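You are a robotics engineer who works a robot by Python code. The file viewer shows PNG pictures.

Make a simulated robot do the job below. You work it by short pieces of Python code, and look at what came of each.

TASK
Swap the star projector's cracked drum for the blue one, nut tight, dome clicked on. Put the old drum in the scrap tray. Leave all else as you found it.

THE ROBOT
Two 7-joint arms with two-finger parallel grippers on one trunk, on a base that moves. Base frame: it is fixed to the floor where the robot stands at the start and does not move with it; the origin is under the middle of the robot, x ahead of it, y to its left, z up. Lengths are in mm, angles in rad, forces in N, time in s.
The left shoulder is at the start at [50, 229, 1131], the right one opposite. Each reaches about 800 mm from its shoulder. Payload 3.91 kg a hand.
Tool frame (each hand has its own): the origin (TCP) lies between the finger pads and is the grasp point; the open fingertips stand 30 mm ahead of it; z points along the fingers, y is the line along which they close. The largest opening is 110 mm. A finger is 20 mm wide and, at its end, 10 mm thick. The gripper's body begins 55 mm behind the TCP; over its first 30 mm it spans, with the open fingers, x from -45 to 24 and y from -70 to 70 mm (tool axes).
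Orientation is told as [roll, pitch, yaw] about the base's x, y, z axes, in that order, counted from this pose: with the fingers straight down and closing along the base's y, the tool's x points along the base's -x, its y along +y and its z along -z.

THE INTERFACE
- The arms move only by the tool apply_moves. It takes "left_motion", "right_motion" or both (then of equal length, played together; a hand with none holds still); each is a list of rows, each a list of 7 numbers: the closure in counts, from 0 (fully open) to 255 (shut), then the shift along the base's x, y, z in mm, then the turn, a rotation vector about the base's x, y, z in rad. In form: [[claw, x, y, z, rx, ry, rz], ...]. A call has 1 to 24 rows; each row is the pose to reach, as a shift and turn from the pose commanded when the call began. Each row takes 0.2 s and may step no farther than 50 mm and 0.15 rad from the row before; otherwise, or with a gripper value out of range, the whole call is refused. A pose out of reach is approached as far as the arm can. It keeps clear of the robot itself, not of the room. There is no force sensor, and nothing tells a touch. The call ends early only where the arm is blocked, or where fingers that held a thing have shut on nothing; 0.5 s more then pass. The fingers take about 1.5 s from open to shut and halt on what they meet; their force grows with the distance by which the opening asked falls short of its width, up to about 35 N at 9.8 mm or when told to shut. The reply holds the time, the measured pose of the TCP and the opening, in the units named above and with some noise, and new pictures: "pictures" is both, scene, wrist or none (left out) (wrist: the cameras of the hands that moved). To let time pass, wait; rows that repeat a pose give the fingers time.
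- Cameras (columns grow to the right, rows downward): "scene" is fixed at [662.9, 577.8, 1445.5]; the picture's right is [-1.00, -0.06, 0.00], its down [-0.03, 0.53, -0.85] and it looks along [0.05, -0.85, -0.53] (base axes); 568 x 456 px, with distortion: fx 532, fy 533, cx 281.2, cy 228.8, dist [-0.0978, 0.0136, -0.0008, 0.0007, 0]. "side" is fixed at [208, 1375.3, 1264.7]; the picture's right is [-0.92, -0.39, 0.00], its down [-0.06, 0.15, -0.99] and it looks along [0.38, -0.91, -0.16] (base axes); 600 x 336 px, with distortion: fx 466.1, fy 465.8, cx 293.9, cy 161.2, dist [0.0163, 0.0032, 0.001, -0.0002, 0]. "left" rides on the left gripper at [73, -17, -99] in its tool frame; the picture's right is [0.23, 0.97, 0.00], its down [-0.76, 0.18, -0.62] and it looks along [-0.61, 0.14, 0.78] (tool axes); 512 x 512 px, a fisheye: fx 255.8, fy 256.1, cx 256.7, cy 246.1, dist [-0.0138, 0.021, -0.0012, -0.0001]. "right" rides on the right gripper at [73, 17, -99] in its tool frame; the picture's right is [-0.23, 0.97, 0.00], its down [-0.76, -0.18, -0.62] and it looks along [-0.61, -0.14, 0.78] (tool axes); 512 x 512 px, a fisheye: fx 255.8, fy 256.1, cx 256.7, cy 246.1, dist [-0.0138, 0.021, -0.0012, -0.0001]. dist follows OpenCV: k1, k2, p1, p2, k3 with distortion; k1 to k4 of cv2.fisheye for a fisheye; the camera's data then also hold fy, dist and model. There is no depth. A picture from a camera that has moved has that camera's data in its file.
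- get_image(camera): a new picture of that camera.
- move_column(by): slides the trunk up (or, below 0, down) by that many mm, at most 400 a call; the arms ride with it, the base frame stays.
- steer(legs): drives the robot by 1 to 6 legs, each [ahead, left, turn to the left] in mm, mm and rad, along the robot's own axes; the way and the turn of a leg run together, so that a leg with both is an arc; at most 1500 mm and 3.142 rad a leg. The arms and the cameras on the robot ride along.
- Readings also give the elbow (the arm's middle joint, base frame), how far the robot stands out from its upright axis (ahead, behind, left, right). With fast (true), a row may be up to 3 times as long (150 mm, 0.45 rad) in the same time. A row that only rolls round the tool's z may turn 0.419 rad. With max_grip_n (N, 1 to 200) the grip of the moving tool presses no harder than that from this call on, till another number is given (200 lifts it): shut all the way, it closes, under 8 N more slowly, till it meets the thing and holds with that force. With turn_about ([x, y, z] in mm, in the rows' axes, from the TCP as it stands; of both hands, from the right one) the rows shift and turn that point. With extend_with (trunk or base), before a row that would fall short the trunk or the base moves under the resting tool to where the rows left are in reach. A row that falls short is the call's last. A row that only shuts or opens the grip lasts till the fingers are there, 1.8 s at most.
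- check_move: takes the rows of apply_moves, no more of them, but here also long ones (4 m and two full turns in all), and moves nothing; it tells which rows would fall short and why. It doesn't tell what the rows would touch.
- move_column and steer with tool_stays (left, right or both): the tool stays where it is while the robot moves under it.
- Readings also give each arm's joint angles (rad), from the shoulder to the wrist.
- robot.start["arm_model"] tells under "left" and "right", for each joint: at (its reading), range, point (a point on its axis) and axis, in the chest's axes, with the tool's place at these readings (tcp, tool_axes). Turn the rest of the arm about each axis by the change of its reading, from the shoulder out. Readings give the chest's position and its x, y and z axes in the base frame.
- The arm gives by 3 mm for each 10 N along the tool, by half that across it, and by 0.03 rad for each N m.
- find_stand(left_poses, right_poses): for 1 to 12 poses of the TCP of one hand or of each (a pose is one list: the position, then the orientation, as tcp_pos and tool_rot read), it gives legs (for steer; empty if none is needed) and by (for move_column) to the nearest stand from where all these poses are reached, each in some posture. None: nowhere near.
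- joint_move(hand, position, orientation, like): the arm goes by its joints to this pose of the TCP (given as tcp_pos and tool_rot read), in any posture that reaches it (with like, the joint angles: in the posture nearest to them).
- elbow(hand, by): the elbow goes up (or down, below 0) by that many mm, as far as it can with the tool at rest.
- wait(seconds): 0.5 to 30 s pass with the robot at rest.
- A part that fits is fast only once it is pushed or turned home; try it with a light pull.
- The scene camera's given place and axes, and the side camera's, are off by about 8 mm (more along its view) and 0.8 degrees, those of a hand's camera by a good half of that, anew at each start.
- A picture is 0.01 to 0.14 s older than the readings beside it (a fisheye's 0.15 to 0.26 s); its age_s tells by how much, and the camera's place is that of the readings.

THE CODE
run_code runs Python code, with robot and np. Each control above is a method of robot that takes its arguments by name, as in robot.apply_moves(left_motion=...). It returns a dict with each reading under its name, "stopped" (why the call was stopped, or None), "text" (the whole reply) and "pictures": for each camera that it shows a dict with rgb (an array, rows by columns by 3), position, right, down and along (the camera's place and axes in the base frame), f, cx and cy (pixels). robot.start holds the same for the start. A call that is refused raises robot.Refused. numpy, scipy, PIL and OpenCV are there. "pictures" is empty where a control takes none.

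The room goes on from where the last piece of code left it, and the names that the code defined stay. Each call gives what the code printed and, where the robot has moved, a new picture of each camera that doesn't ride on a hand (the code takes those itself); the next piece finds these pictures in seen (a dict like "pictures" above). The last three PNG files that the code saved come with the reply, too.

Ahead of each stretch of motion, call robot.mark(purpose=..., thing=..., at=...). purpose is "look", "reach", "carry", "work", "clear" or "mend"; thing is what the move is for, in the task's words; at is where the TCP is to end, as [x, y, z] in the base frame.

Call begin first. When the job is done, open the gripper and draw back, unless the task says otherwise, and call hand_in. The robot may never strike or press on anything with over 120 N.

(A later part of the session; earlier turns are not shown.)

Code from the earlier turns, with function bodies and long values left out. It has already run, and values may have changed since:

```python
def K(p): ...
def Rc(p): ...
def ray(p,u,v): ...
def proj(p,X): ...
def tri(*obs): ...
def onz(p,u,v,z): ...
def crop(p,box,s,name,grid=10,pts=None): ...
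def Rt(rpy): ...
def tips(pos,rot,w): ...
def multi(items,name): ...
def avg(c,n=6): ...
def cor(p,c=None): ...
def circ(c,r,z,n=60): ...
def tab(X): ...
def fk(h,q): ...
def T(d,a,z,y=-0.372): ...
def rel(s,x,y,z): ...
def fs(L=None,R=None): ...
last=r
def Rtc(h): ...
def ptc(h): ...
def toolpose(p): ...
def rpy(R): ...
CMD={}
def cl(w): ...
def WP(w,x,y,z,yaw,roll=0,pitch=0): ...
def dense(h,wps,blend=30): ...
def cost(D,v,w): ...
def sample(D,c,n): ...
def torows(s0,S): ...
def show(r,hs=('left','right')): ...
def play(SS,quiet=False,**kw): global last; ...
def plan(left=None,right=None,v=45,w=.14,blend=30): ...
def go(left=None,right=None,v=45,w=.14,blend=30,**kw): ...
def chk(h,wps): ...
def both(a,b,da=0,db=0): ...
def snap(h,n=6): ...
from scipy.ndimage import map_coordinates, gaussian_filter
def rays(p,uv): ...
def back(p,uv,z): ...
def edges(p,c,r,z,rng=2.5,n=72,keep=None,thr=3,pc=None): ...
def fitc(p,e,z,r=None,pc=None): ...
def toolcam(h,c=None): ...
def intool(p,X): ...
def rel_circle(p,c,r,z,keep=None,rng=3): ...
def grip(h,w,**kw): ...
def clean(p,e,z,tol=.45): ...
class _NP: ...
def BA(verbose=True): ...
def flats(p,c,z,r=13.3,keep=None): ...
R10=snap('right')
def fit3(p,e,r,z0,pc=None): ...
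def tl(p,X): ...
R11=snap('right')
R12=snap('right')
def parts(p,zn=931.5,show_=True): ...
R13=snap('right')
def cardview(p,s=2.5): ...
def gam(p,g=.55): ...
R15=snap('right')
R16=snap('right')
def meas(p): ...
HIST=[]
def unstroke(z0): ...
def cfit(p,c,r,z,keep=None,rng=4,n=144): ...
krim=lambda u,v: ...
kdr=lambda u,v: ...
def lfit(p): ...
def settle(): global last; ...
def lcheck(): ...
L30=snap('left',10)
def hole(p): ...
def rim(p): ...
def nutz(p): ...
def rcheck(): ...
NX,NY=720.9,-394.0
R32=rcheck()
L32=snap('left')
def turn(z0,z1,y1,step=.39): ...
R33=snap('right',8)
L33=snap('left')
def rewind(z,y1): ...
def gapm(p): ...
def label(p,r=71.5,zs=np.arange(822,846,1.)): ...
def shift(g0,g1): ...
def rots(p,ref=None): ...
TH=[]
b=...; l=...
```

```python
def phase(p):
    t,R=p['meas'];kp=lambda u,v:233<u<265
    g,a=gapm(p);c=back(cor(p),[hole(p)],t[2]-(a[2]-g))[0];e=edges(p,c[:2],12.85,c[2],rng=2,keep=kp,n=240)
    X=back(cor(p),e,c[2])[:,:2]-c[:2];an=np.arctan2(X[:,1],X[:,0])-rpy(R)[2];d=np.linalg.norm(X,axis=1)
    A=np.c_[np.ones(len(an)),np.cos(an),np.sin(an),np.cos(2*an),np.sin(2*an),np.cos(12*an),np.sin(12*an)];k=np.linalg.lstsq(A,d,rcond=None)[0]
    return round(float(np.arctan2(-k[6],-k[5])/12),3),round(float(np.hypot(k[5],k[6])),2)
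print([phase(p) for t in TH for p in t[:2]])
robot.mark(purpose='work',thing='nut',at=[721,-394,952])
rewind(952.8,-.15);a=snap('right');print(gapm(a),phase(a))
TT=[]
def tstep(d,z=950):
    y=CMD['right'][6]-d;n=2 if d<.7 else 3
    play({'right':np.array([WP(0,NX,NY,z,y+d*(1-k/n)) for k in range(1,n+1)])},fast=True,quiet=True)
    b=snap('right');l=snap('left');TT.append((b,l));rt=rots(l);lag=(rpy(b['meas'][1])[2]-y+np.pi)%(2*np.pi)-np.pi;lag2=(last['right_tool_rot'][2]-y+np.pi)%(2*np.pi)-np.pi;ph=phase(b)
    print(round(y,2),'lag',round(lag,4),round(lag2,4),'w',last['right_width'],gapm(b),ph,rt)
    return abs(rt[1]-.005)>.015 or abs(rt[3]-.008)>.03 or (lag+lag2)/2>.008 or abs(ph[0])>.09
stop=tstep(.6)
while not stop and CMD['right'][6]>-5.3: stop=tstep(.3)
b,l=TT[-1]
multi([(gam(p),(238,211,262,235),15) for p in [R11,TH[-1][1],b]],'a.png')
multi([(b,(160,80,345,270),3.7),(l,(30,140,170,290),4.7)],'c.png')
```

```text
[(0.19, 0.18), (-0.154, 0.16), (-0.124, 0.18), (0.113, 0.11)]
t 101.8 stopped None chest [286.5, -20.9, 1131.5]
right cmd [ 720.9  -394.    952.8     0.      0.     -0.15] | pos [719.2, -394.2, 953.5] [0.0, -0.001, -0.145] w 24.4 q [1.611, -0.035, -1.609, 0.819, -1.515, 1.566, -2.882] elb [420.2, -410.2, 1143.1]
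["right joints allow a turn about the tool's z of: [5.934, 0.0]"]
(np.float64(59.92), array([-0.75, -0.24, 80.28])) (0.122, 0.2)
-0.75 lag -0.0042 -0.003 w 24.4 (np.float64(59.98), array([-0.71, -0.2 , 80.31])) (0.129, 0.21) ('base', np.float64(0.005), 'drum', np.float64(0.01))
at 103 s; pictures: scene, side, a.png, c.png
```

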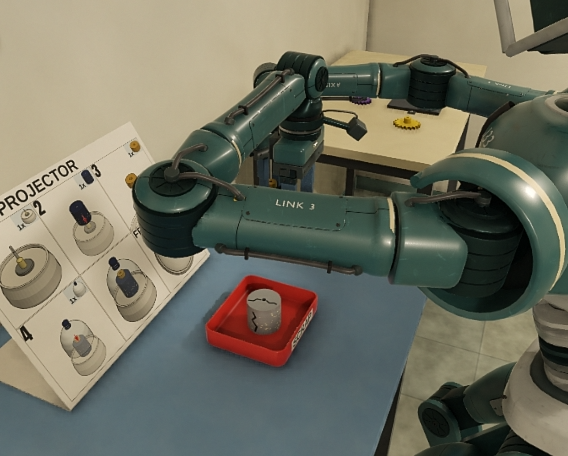

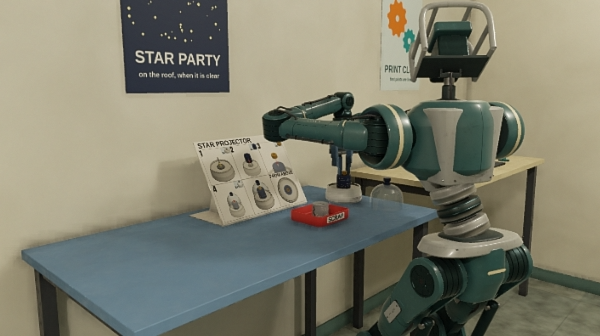

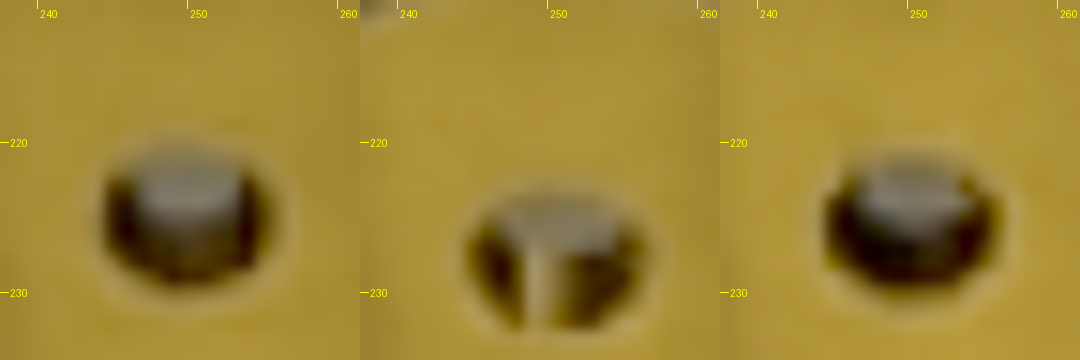

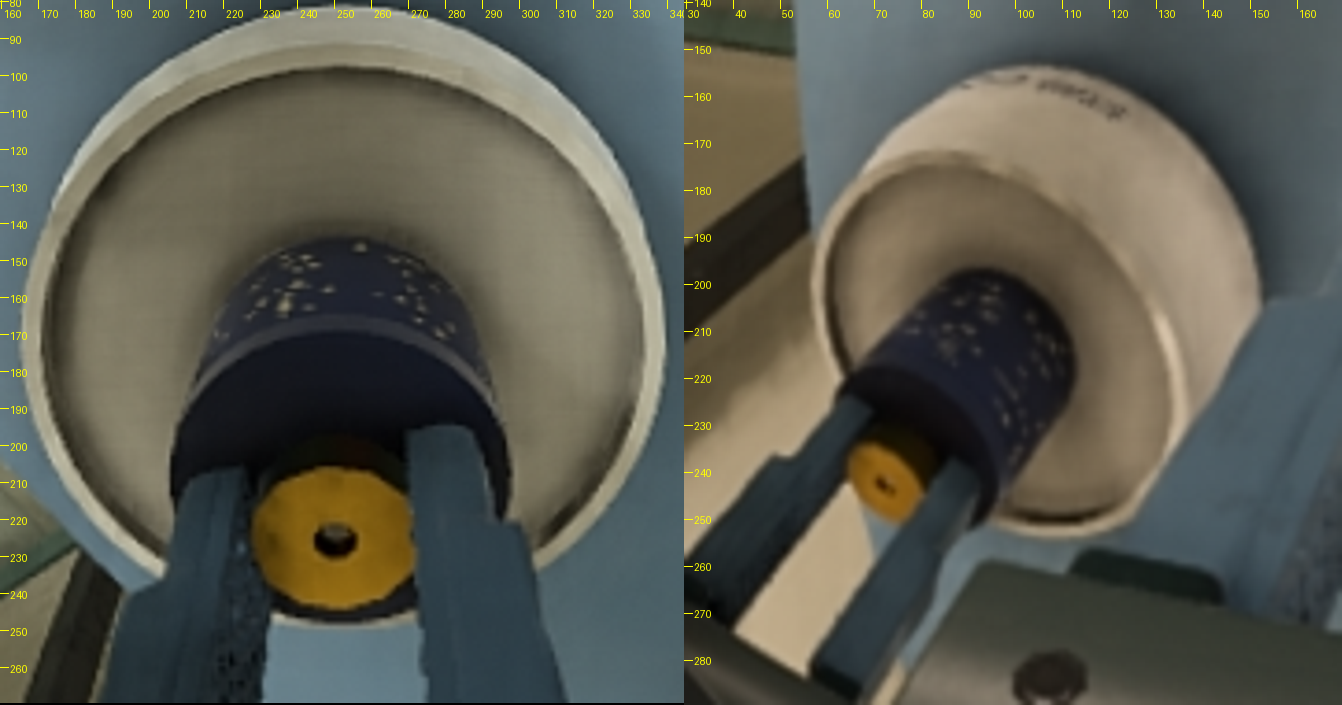

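```python
def tstep(d,z=950):
    y=CMD['right'][6]-d;n=2;p0=phase(TT[-1][0])[0]
    play({'right':np.array([WP(0,NX,NY,z,y+d*(1-k/n)) for k in range(1,n+1)])},fast=True,quiet=True)
    b=snap('right');l=snap('left');TT.append((b,l));rt=rots(l);lag=(rpy(b['meas'][1])[2]-y+np.pi)%(2*np.pi)-np.pi;lag2=(last['right_tool_rot'][2]-y+np.pi)%(2*np.pi)-np.pi;ph=phase(b)
    print(round(y,2),'lag',round(lag,4),round(lag2,4),'w',last['right_width'],gapm(b),ph,rt[1],rt[3])
    return abs(rt[1]-.005)>.015 or abs(rt[3]-.008)>.03 or (lag+lag2)/2>.006 or abs((ph[0]-p0+.262)%.5236-.262)>.1
stop=False
while not stop and CMD['right'][6]>-4.5: stop=tstep(.3)
b,l=TT[-1]
multi([(gam(p),(238,211,262,235),15) for p in [R11,TT[0][0],b]],'a.png')
multi([(b,(160,80,345,270),3.7),(l,(30,140,170,290),4.7)],'c.png')
```

```text
-1.05 lag 0.0009 0.001 w 24.4 (np.float64(59.81), array([-0.71, -0.18, 80.28])) (0.127, 0.2) 0.005 0.01
-1.35 lag 0.0024 0.003 w 24.4 (np.float64(59.75), array([-0.65, -0.16, 80.24])) (0.128, 0.21) 0.005 0.01
-1.65 lag -0.0012 -0.001 w 24.4 (np.float64(59.81), array([-0.55, -0.19, 80.14])) (0.13, 0.23) 0.005 0.01
-1.95 lag 0.0014 -0.001 w 24.5 (np.float64(59.42), array([-0.88, -0.45, 79.82])) (0.207, 0.14) 0.005 0.01
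-2.25 lag -0.0033 -0.001 w 23.3 (np.float64(59.61), array([-1.94, -0.31, 79.4 ])) (-0.147, 0.13) 0.005 0.01
at 106 s; pictures: scene, side, a.png, c.png
```

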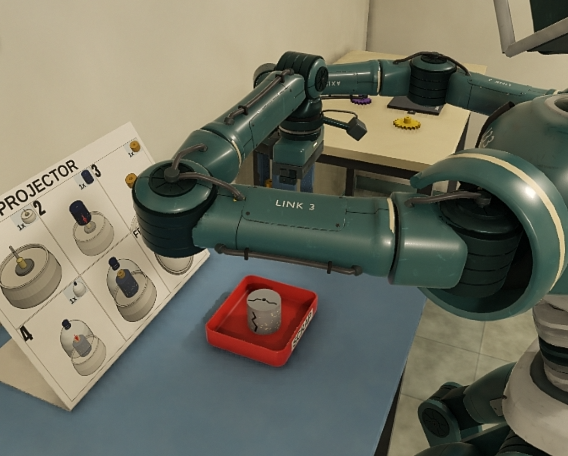

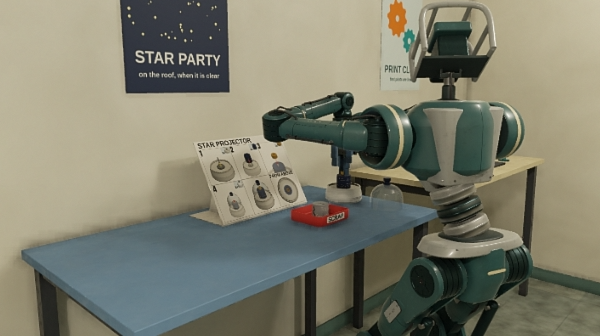

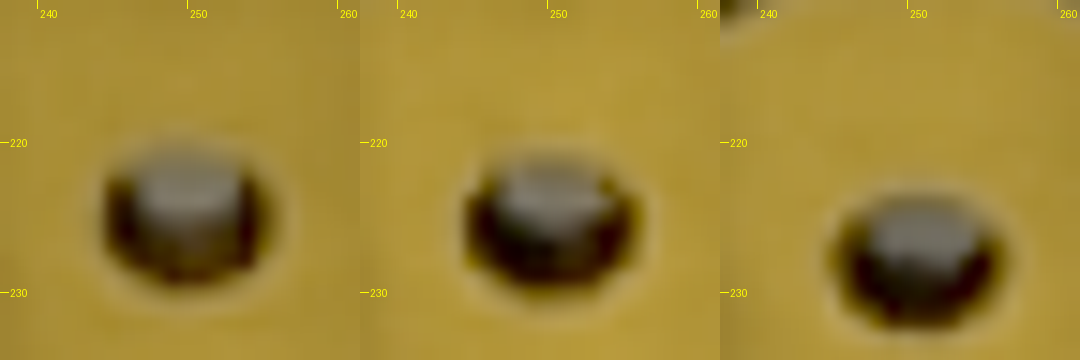

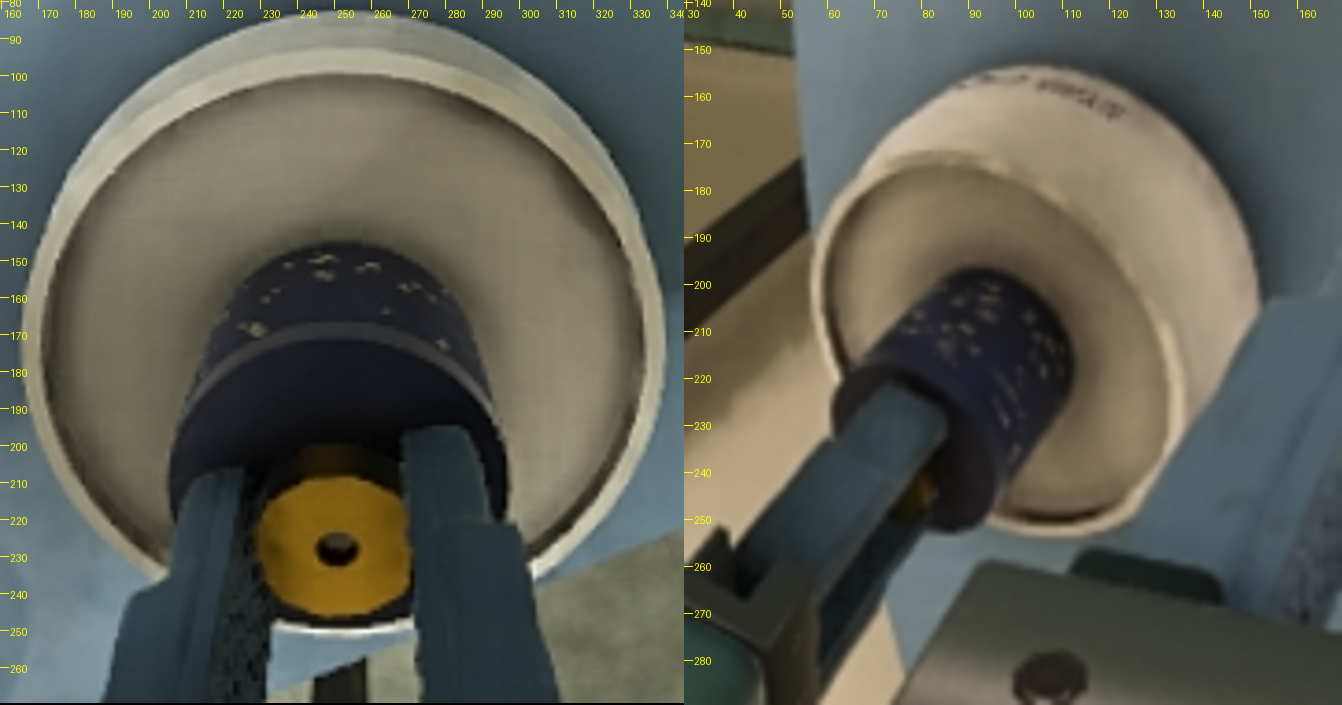

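```python
tstep(.2);settle();b=snap('right');l=snap('left');TT.append((b,l));print(gapm(b),phase(b),rots(l),last['right_tool_rot'],last['right_width'])
multi([(gam(t[0],.7),(220,190,280,255),5.5) for t in TT[-5:]],'a.png')
multi([(b,(160,80,345,270),3.7),(l,(30,140,170,290),4.7)],'c.png')
```

```text
-2.45 lag 0.0031 0.003 w 23.3 (np.float64(59.62), array([-1.92, -0.44, 79.35])) (-0.13, 0.13) 0.0 0.005
(np.float64(59.61), array([-1.9 , -0.44, 79.32])) (-0.135, 0.13) ('base', np.float64(0.005), 'drum', np.float64(0.01)) [0.004, 0.0, -2.449] 23.3
at 107 s; pictures: scene, side, a.png, c.png
```

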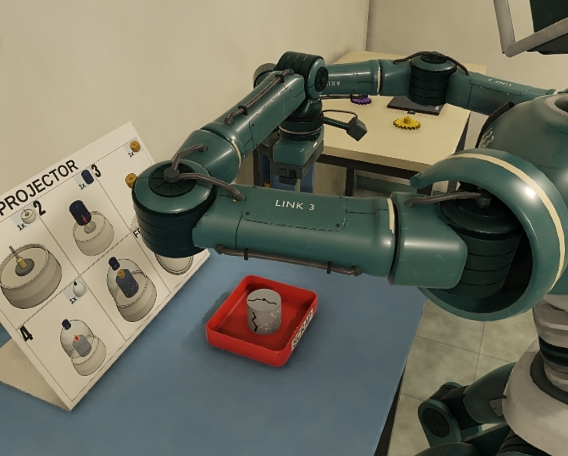

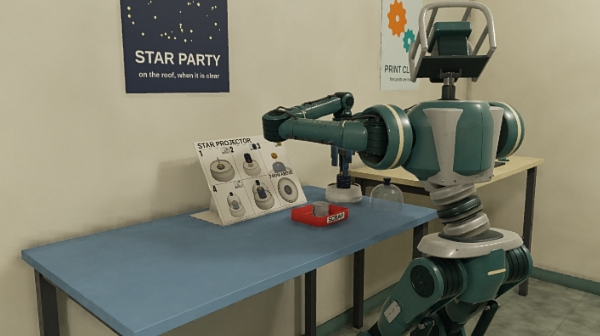

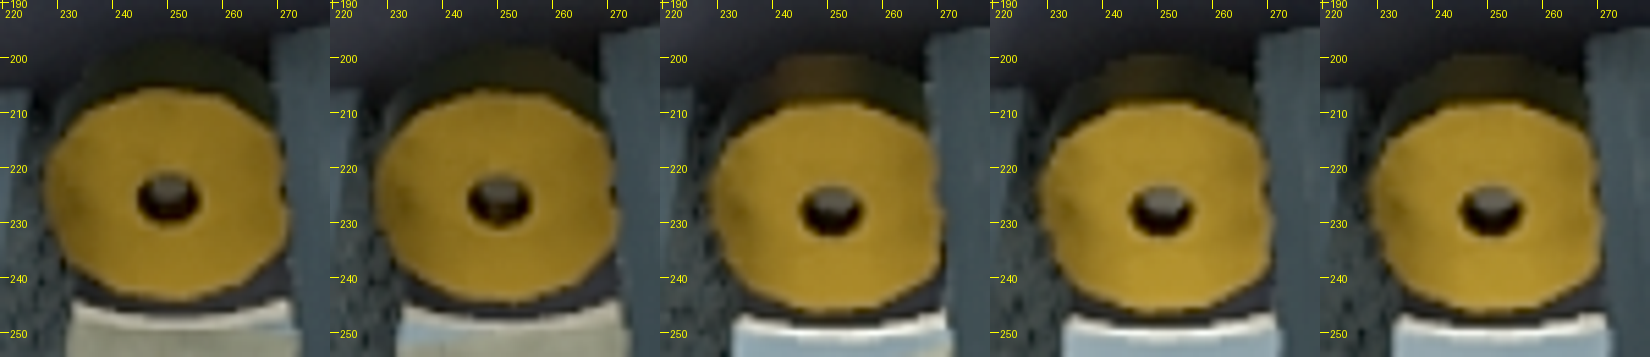

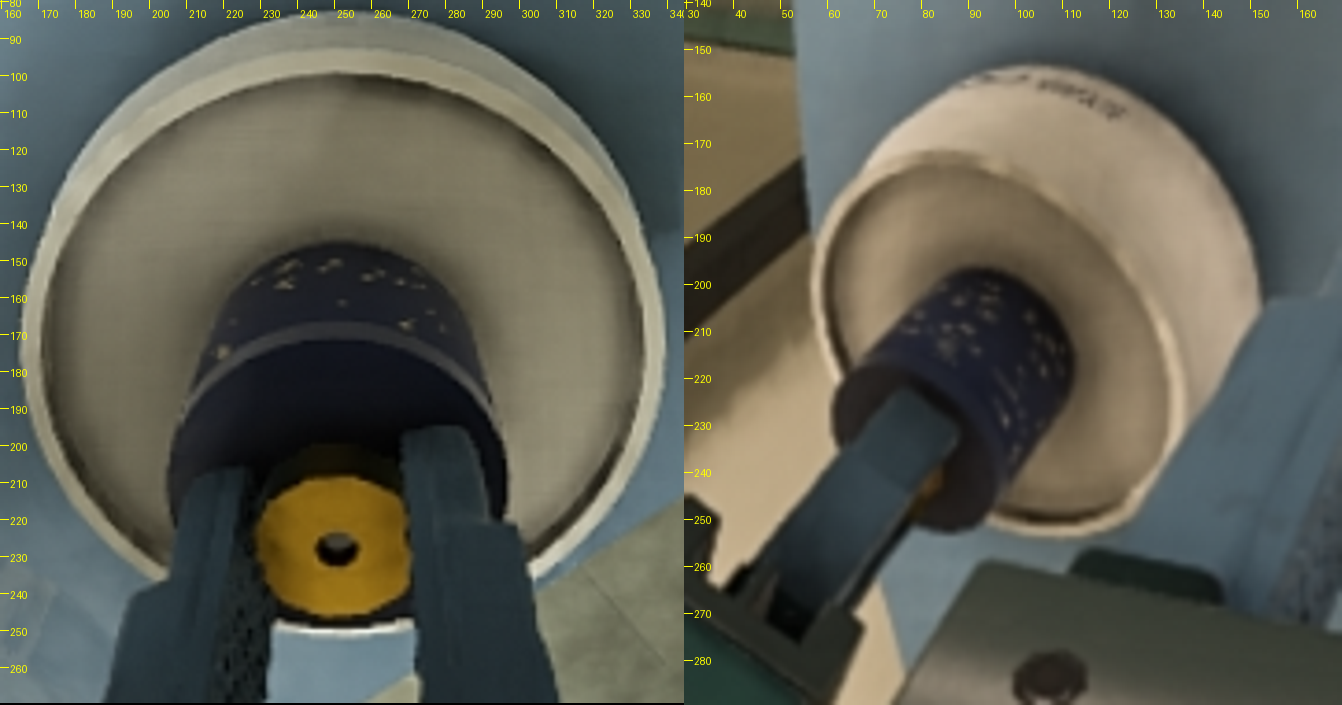

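```python
stop=False
while not stop and CMD['right'][6]>-5.55: stop=tstep(.28,949.6)
b,l=TT[-1]
multi([(gam(t[0],.7),(220,190,280,255),5.5) for t in TT[-4:]],'a.png')
multi([(b,(160,80,345,270),3.7),(l,(30,140,170,290),4.7)],'c.png')
```

```text
-2.73 lag 0.0019 0.004 w 23.2 (np.float64(59.79), array([-2.09, -0.3 , 79.4 ])) (-0.103, 0.2) 0.005 0.005
-3.01 lag 0.0119 0.011 w 23.3 (np.float64(59.59), array([-2.32, -0.34, 79.34])) (-0.114, 0.14) 0.0 0.005
at 109 s; pictures: scene, side, a.png, c.png
```

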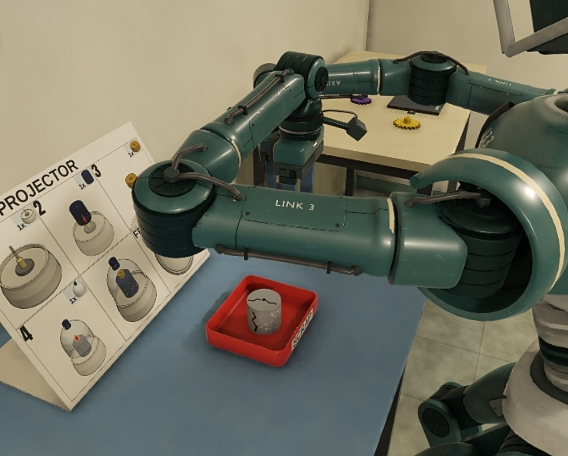

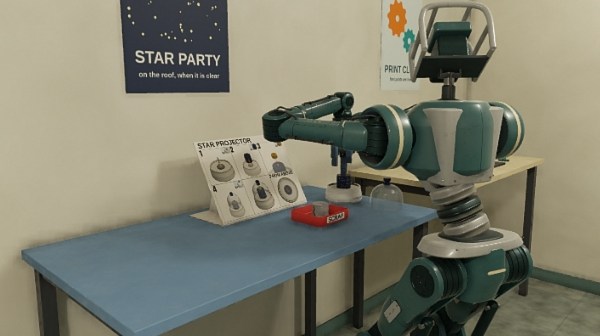

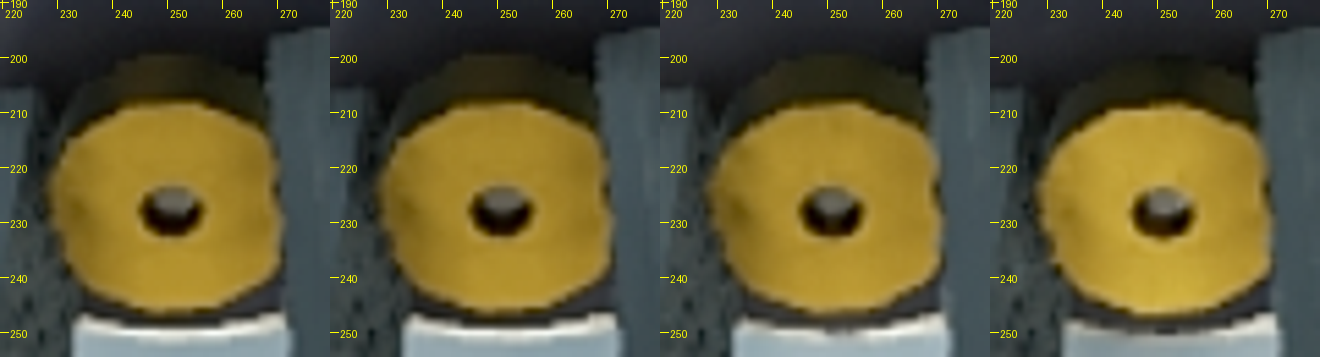

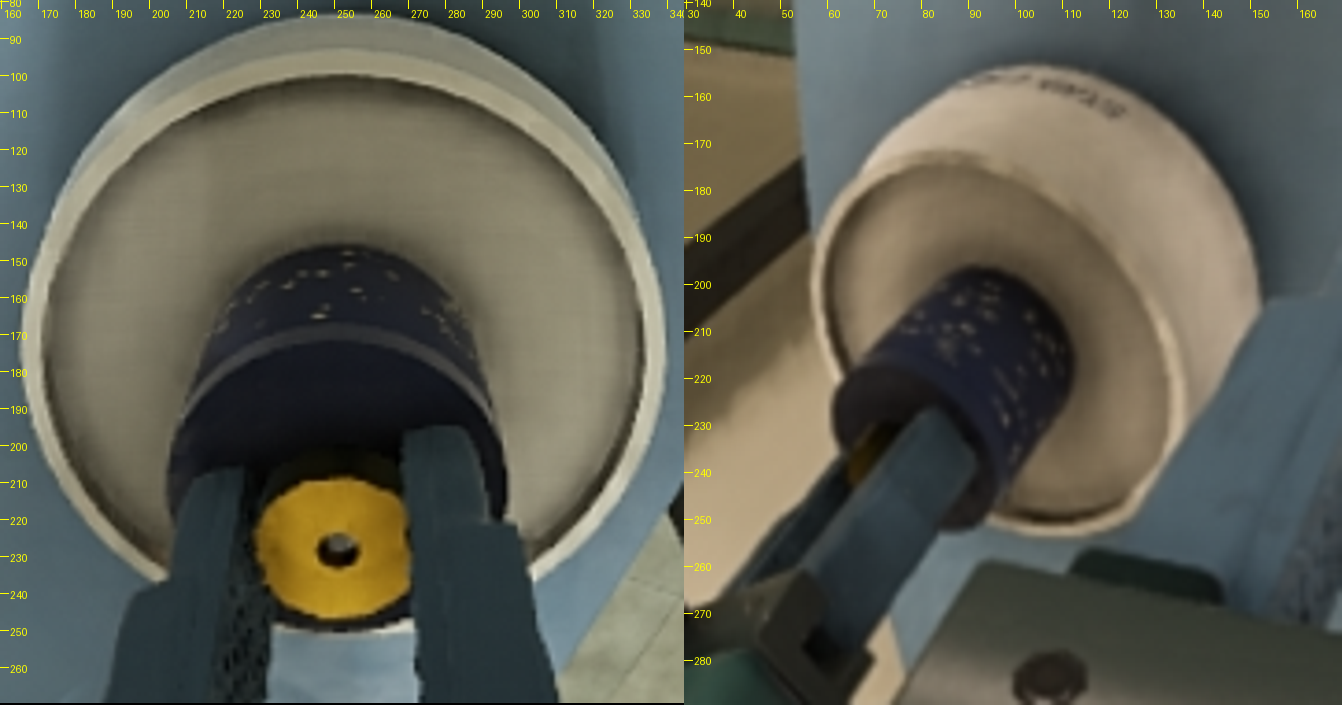

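```python
tstep(.12,949.6);settle();b=snap('right');l=snap('left');TT.append((b,l));print(gapm(b),phase(b),rots(l),last['right_tool_rot'],CMD['right'][6],last['right_width'])
multi([(gam(t[0],.7),(220,190,280,255),5.5) for t in TT[-4:]],'a.png')
multi([(b,(160,80,345,270),3.7),(l,(30,140,170,290),4.7)],'c.png')
```

```text
-3.13 lag 0.0141 0.013 w 23.5 (np.float64(59.61), array([-2.58, -0.29, 79.34])) (-0.105, 0.12) 0.005 0.01
(np.float64(65.8), array([ 2.2 ,  1.22, 78.5 ])) (-0.104, 0.12) ('base', np.float64(0.005), 'drum', np.float64(0.01)) [0.0, -0.002, -3.121] -3.130000000000001 23.5
at 110 s; pictures: scene, side, a.png, c.png
```

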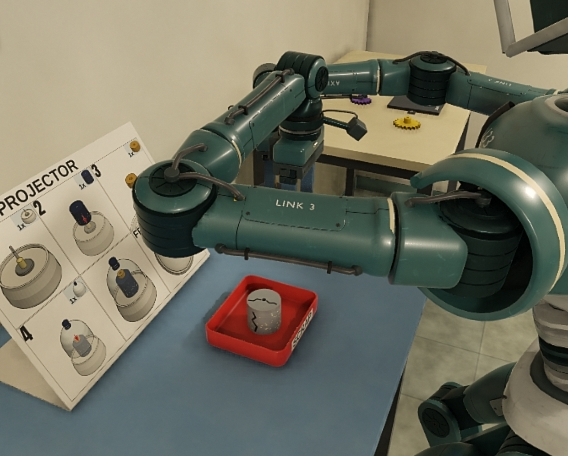

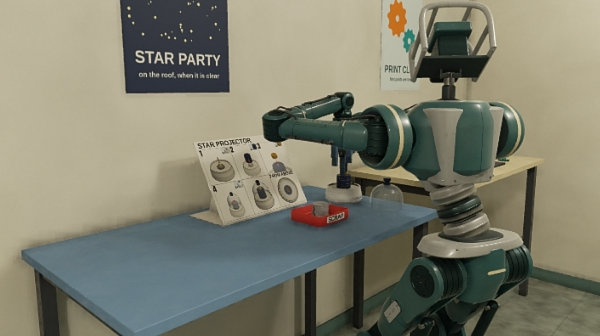

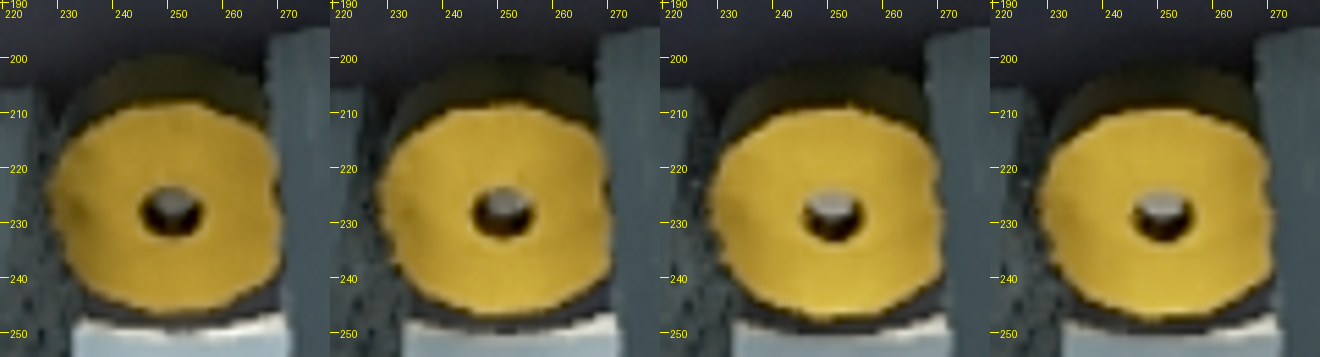

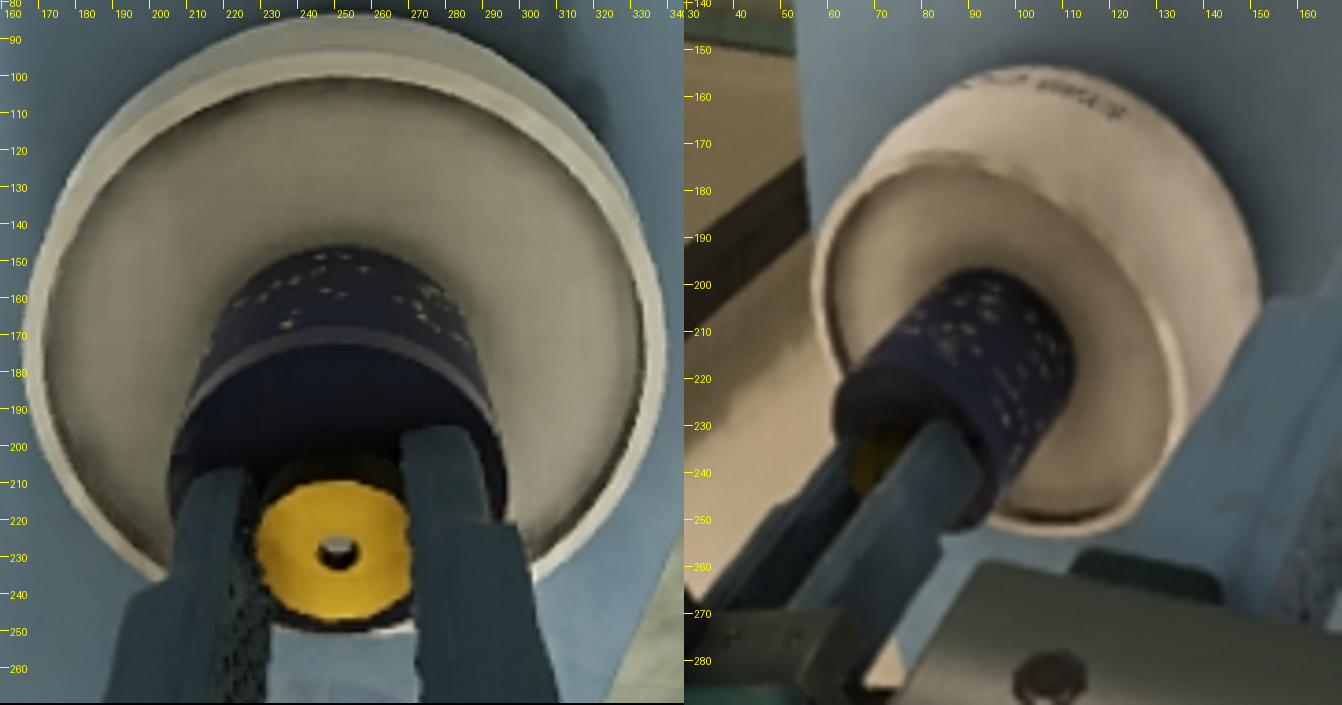

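```python
def rim(p):
    t,R=p['meas'];c=back(cor(p),[hole(p)],t[2]-20)[0][:2] if abs(t[2]-953)<8 else [721.3,-395]
    ei=edges(p,c,63.1,872.5,rng=2.2,n=144,keep=lambda u,v:v<205);X=fit3(p,ei,63.1,872);ei=edges(p,X[:2],63.1,X[2],rng=1.5,n=200,keep=lambda u,v:v<205);X=fit3(p,ei,63.1,872);return tl(p,X)
p0=phase(TT[-1][0])[0]
for i in range(5):
    tstep(.15,949.6);b,l=TT[-1];dp=(phase(b)[0]-p0+.15)%.5236-.15
    if abs(rots(l)[1]-.005)>.015 or dp>.09:break
multi([(gam(t[0],.7),(220,190,280,255),5.5) for t in TT[-5:]],'a.png')
multi([(b,(160,80,345,270),3.7),(l,(30,140,170,290),4.7)],'c.png')
```

```text
-3.28 lag 0.0068 0.0068 w 23.9 (np.float64(59.51), array([-3.19, -0.4 , 79.27])) (-0.008, 0.14) 0.005 0.01
at 111 s; pictures: scene, side, a.png, c.png
```

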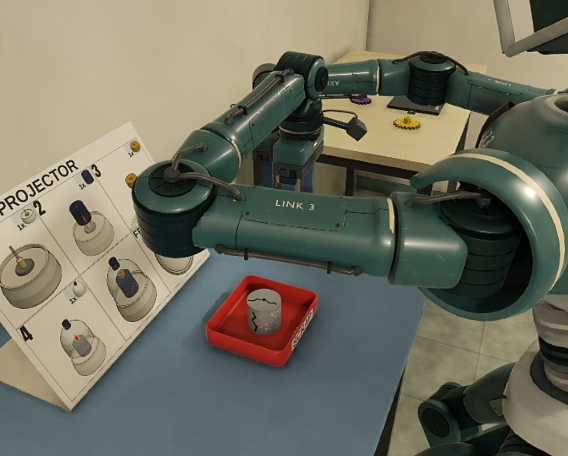

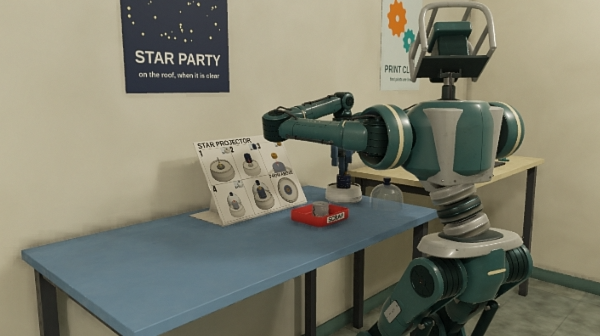

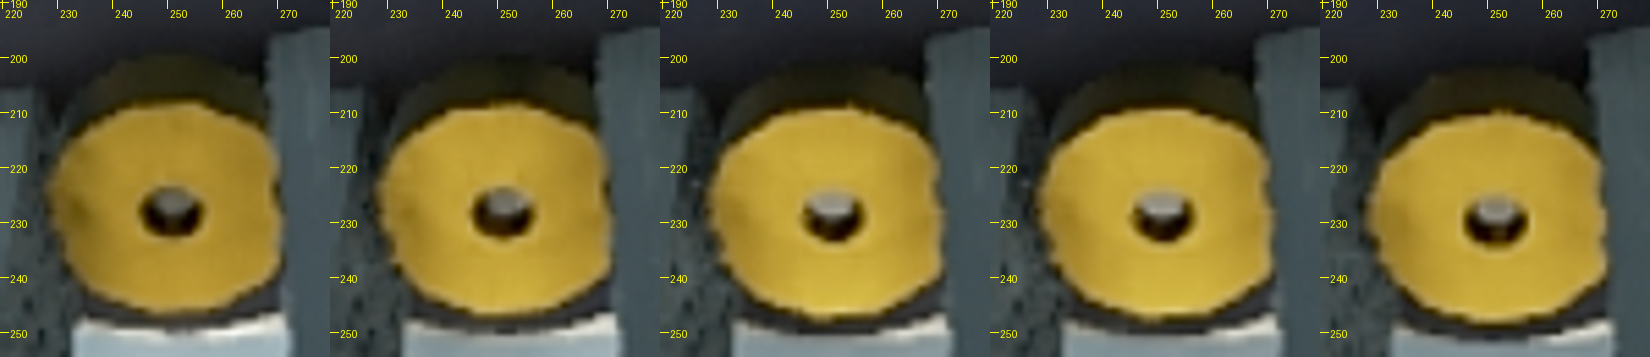

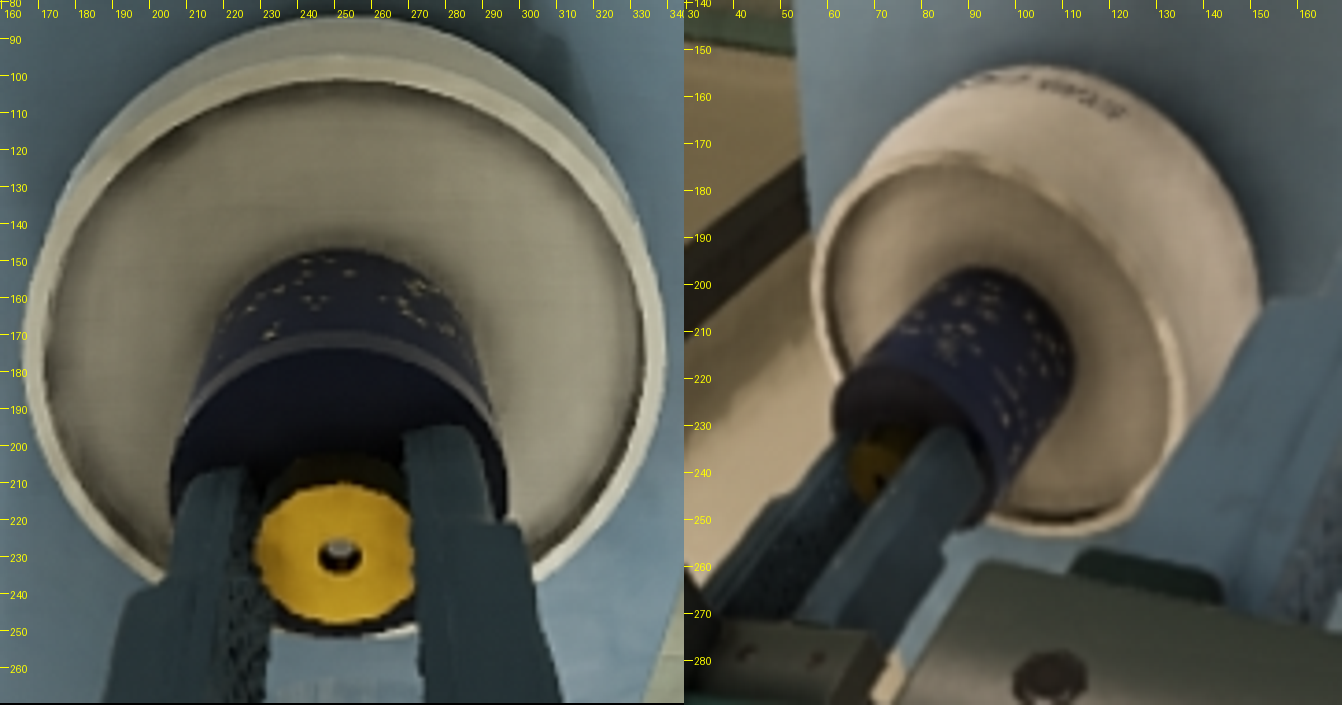

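```python
def nutang(b): return rpy(b['meas'][1])[2]+phase(b)[0]
for i in range(3):
    a0=nutang(TT[-1][0]);tstep(.2,949.6);settle();b=snap('right');l=snap('left');TT.append((b,l));mv=(nutang(b)-a0+.35)%.5236-.35
    print('  nut moved',round(mv,3),phase(b),last['right_width'],rots(l))
    if abs(rots(l)[1]-.005)>.015 or mv>-.035:break
multi([(gam(t[0],.7),(220,190,280,260),5.5) for t in TT[-5:]],'a.png')
multi([(b,(160,80,345,270),3.7),(l,(30,140,170,290),4.7)],'c.png')
```

```text
-3.48 lag 0.007 0.0048 w 23.9 (np.float64(59.52), array([-3.57, -0.41, 79.11])) (-0.01, 0.15) -0.005 0.005
  nut moved -0.204 (-0.007, 0.15) 23.9 ('base', np.float64(0.0), 'drum', np.float64(0.005))
-3.68 lag 0.0083 0.0078 w 23.9 (np.float64(59.46), array([-3.54, -0.42, 79.15])) (-0.006, 0.14) 0.0 0.0
  nut moved -0.199 (-0.006, 0.12) 23.9 ('base', np.float64(0.0), 'drum', np.float64(0.005))
-3.88 lag 0.0016 0.0028 w 23.9 (np.float64(59.34), array([-3.54, -0.4 , 79.08])) (-0.006, 0.12) -0.005 -0.005
  nut moved -0.195 (0.005, 0.11) 23.9 ('base', np.float64(-0.01), 'drum', np.float64(-0.005))
at 115 s; pictures: scene, side, a.png, c.png
```

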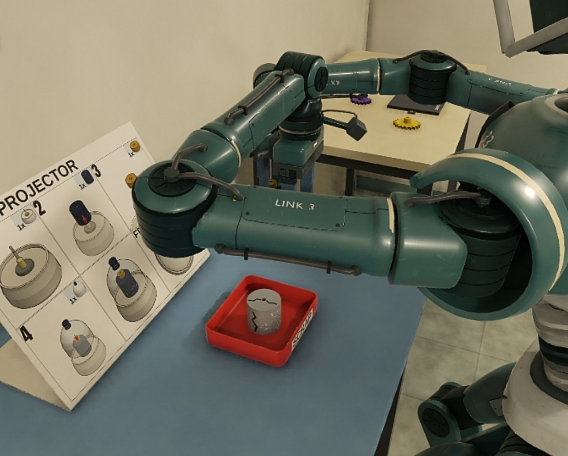

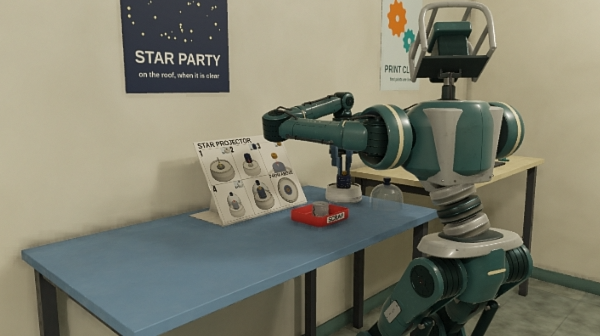

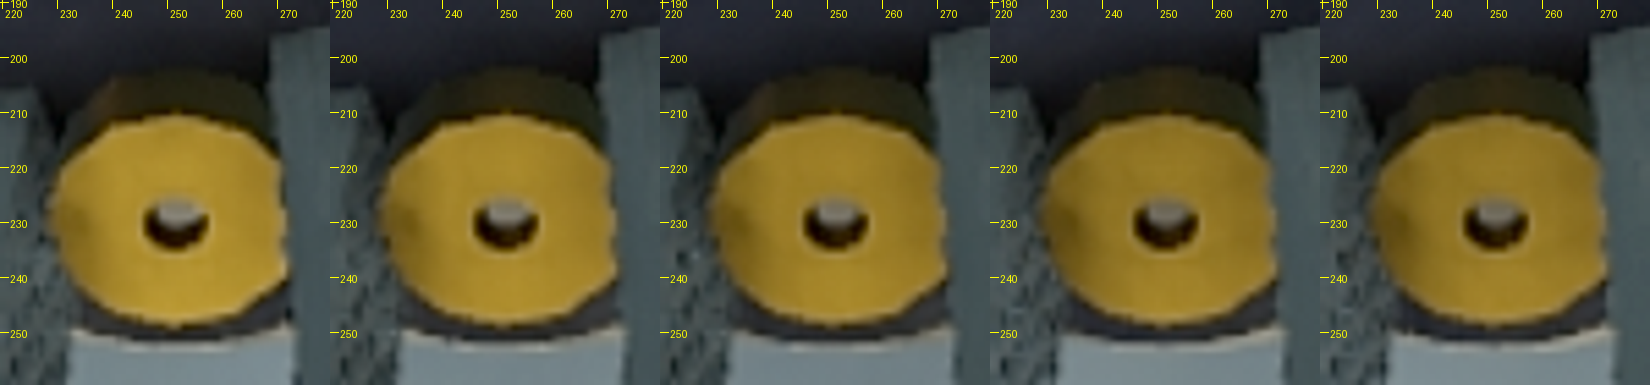

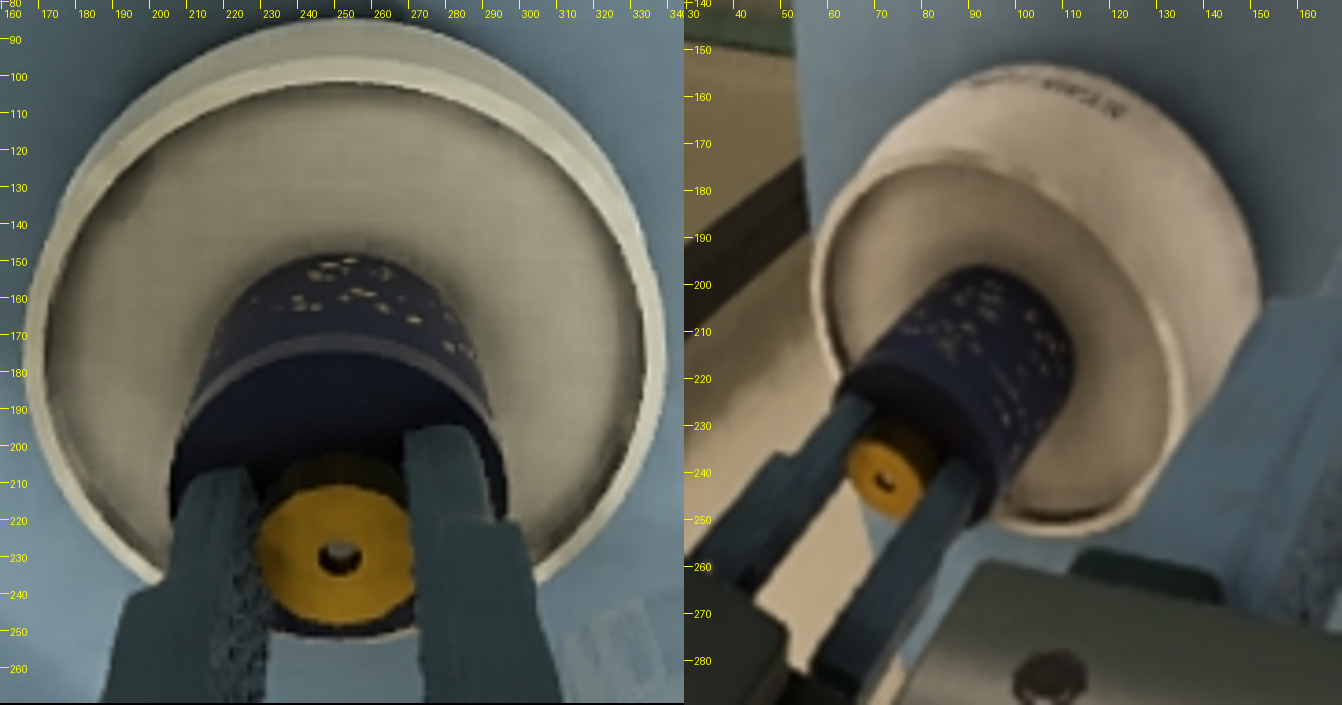

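```python
def tstep2(d,z=949.4):
    y=CMD['right'][6]-d;b0=TT[-1][0];dx=rim(b0)[0]+.7;a0=nutang(b0)
    S=[WP(0,NX+dx*np.cos(yy),NY+dx*np.sin(yy),z,yy) for yy in(y+d*.4,y)]
    play({'right':np.array(S)},fast=True,quiet=True)
    b=snap('right');l=snap('left');TT.append((b,l));rt=rots(l);lag=(rpy(b['meas'][1])[2]-y+np.pi)%(2*np.pi)-np.pi;mv=(nutang(b)-a0+.38)%.5236-.38
    print(round(y,2),'lag',round(lag,4),'q7',last['right_joint angles'][6],'w',last['right_width'],gapm(b),phase(b),'nut moved',round(mv,3),'base',rt[1],rt[3],last['right_tcp_pos'])
    return mv,rt[1]
while CMD['right'][6]>-5.68:
    mv,br=tstep2(.25)
    if br<-.035 or mv>-.1:break
b,l=TT[-1]
multi([(gam(t[0],.7),(220,190,280,260),5.5) for t in TT[-5:]],'a.png')
multi([(b,(160,80,345,270),3.7),(l,(30,140,170,290),4.7)],'c.png')
```

```text
-4.13 lag 0.014 q7 1.072 w 24.5 (np.float64(59.14), array([-3.6 , -0.25, 78.97])) (0.058, 0.15) nut moved -0.179 base -0.005 -0.005 [721.1, -395.2, 952.4]
-4.38 lag 0.0071 q7 1.332 w 24.9 (np.float64(59.2), array([-3.28, -0.24, 79.  ])) (-0.247, 0.19) nut moved -0.038 base -0.015 -0.005 [721.1, -395.8, 951.8]
at 116 s; pictures: scene, side, a.png, c.png
```

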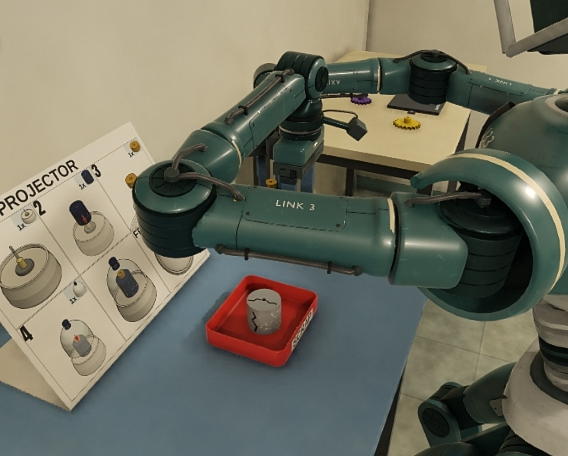

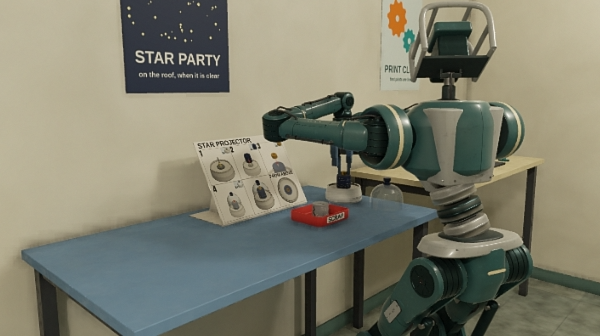

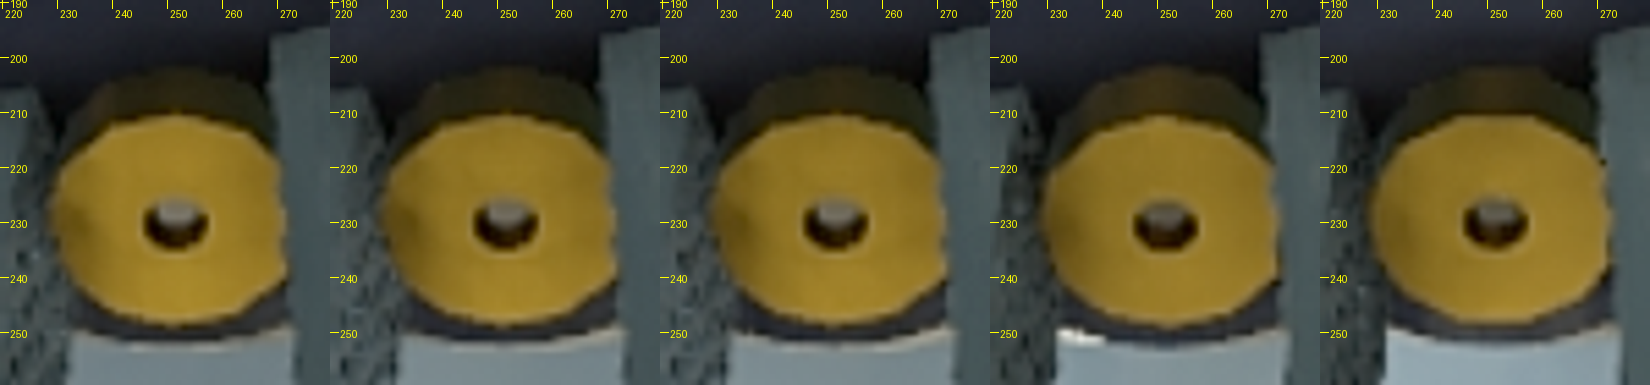

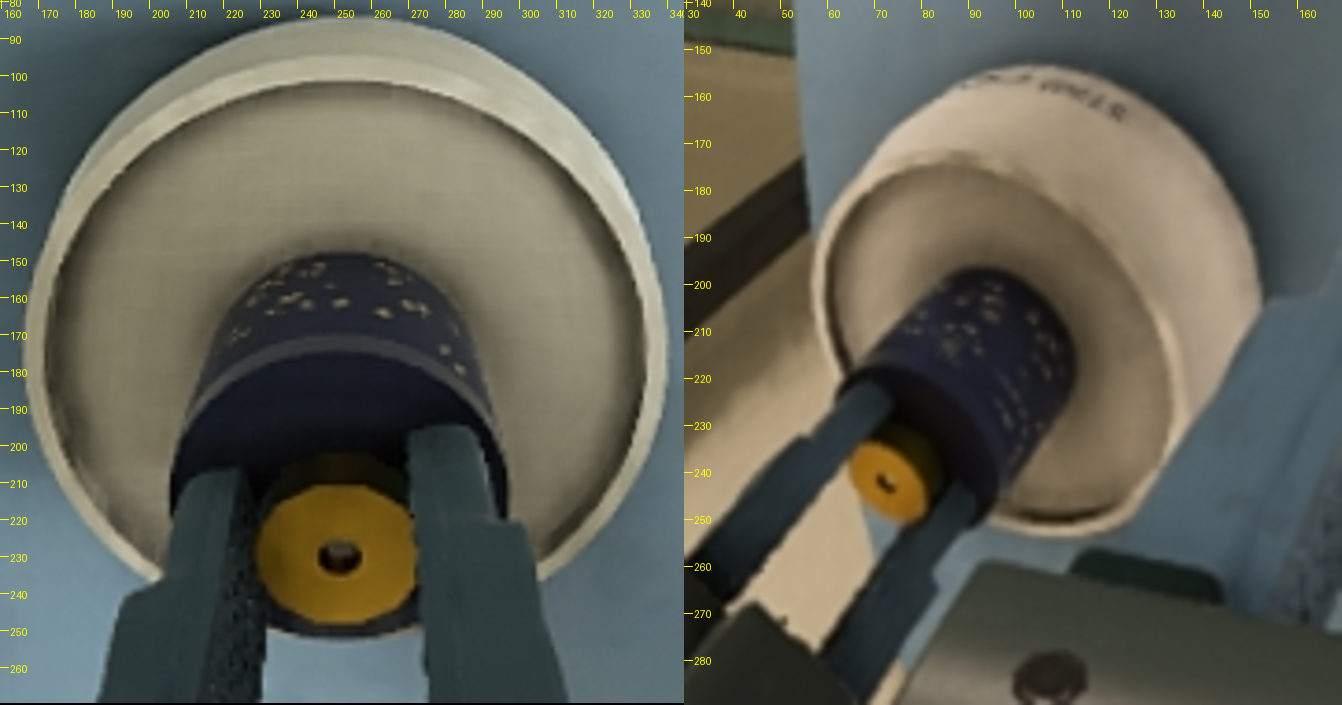

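```python
for i in range(2):
    mv,br=tstep2(.26)
    if br<-.08:break
b,l=TT[-1]
multi([(gam(t[0],.7),(220,190,280,260),5.5) for t in TT[-5:]],'a.png')
multi([(b,(160,80,345,270),3.7),(l,(30,140,170,290),4.7)],'c.png')
```

```text
-4.64 lag 0.003 q7 1.6 w 23.8 (np.float64(59.17), array([-0.07, -0.37, 78.94])) (0.001, 0.18) nut moved -0.016 base -0.015 -0.01 [720.8, -393.1, 950.5]
-4.9 lag 0.016 q7 1.854 w 23.5 (np.float64(59.72), array([-0.61, -0.29, 78.95])) (0.195, 0.15) nut moved -0.053 base -0.025 -0.015 [721.1, -393.0, 950.5]
at 118 s; pictures: scene, side, a.png, c.png
```

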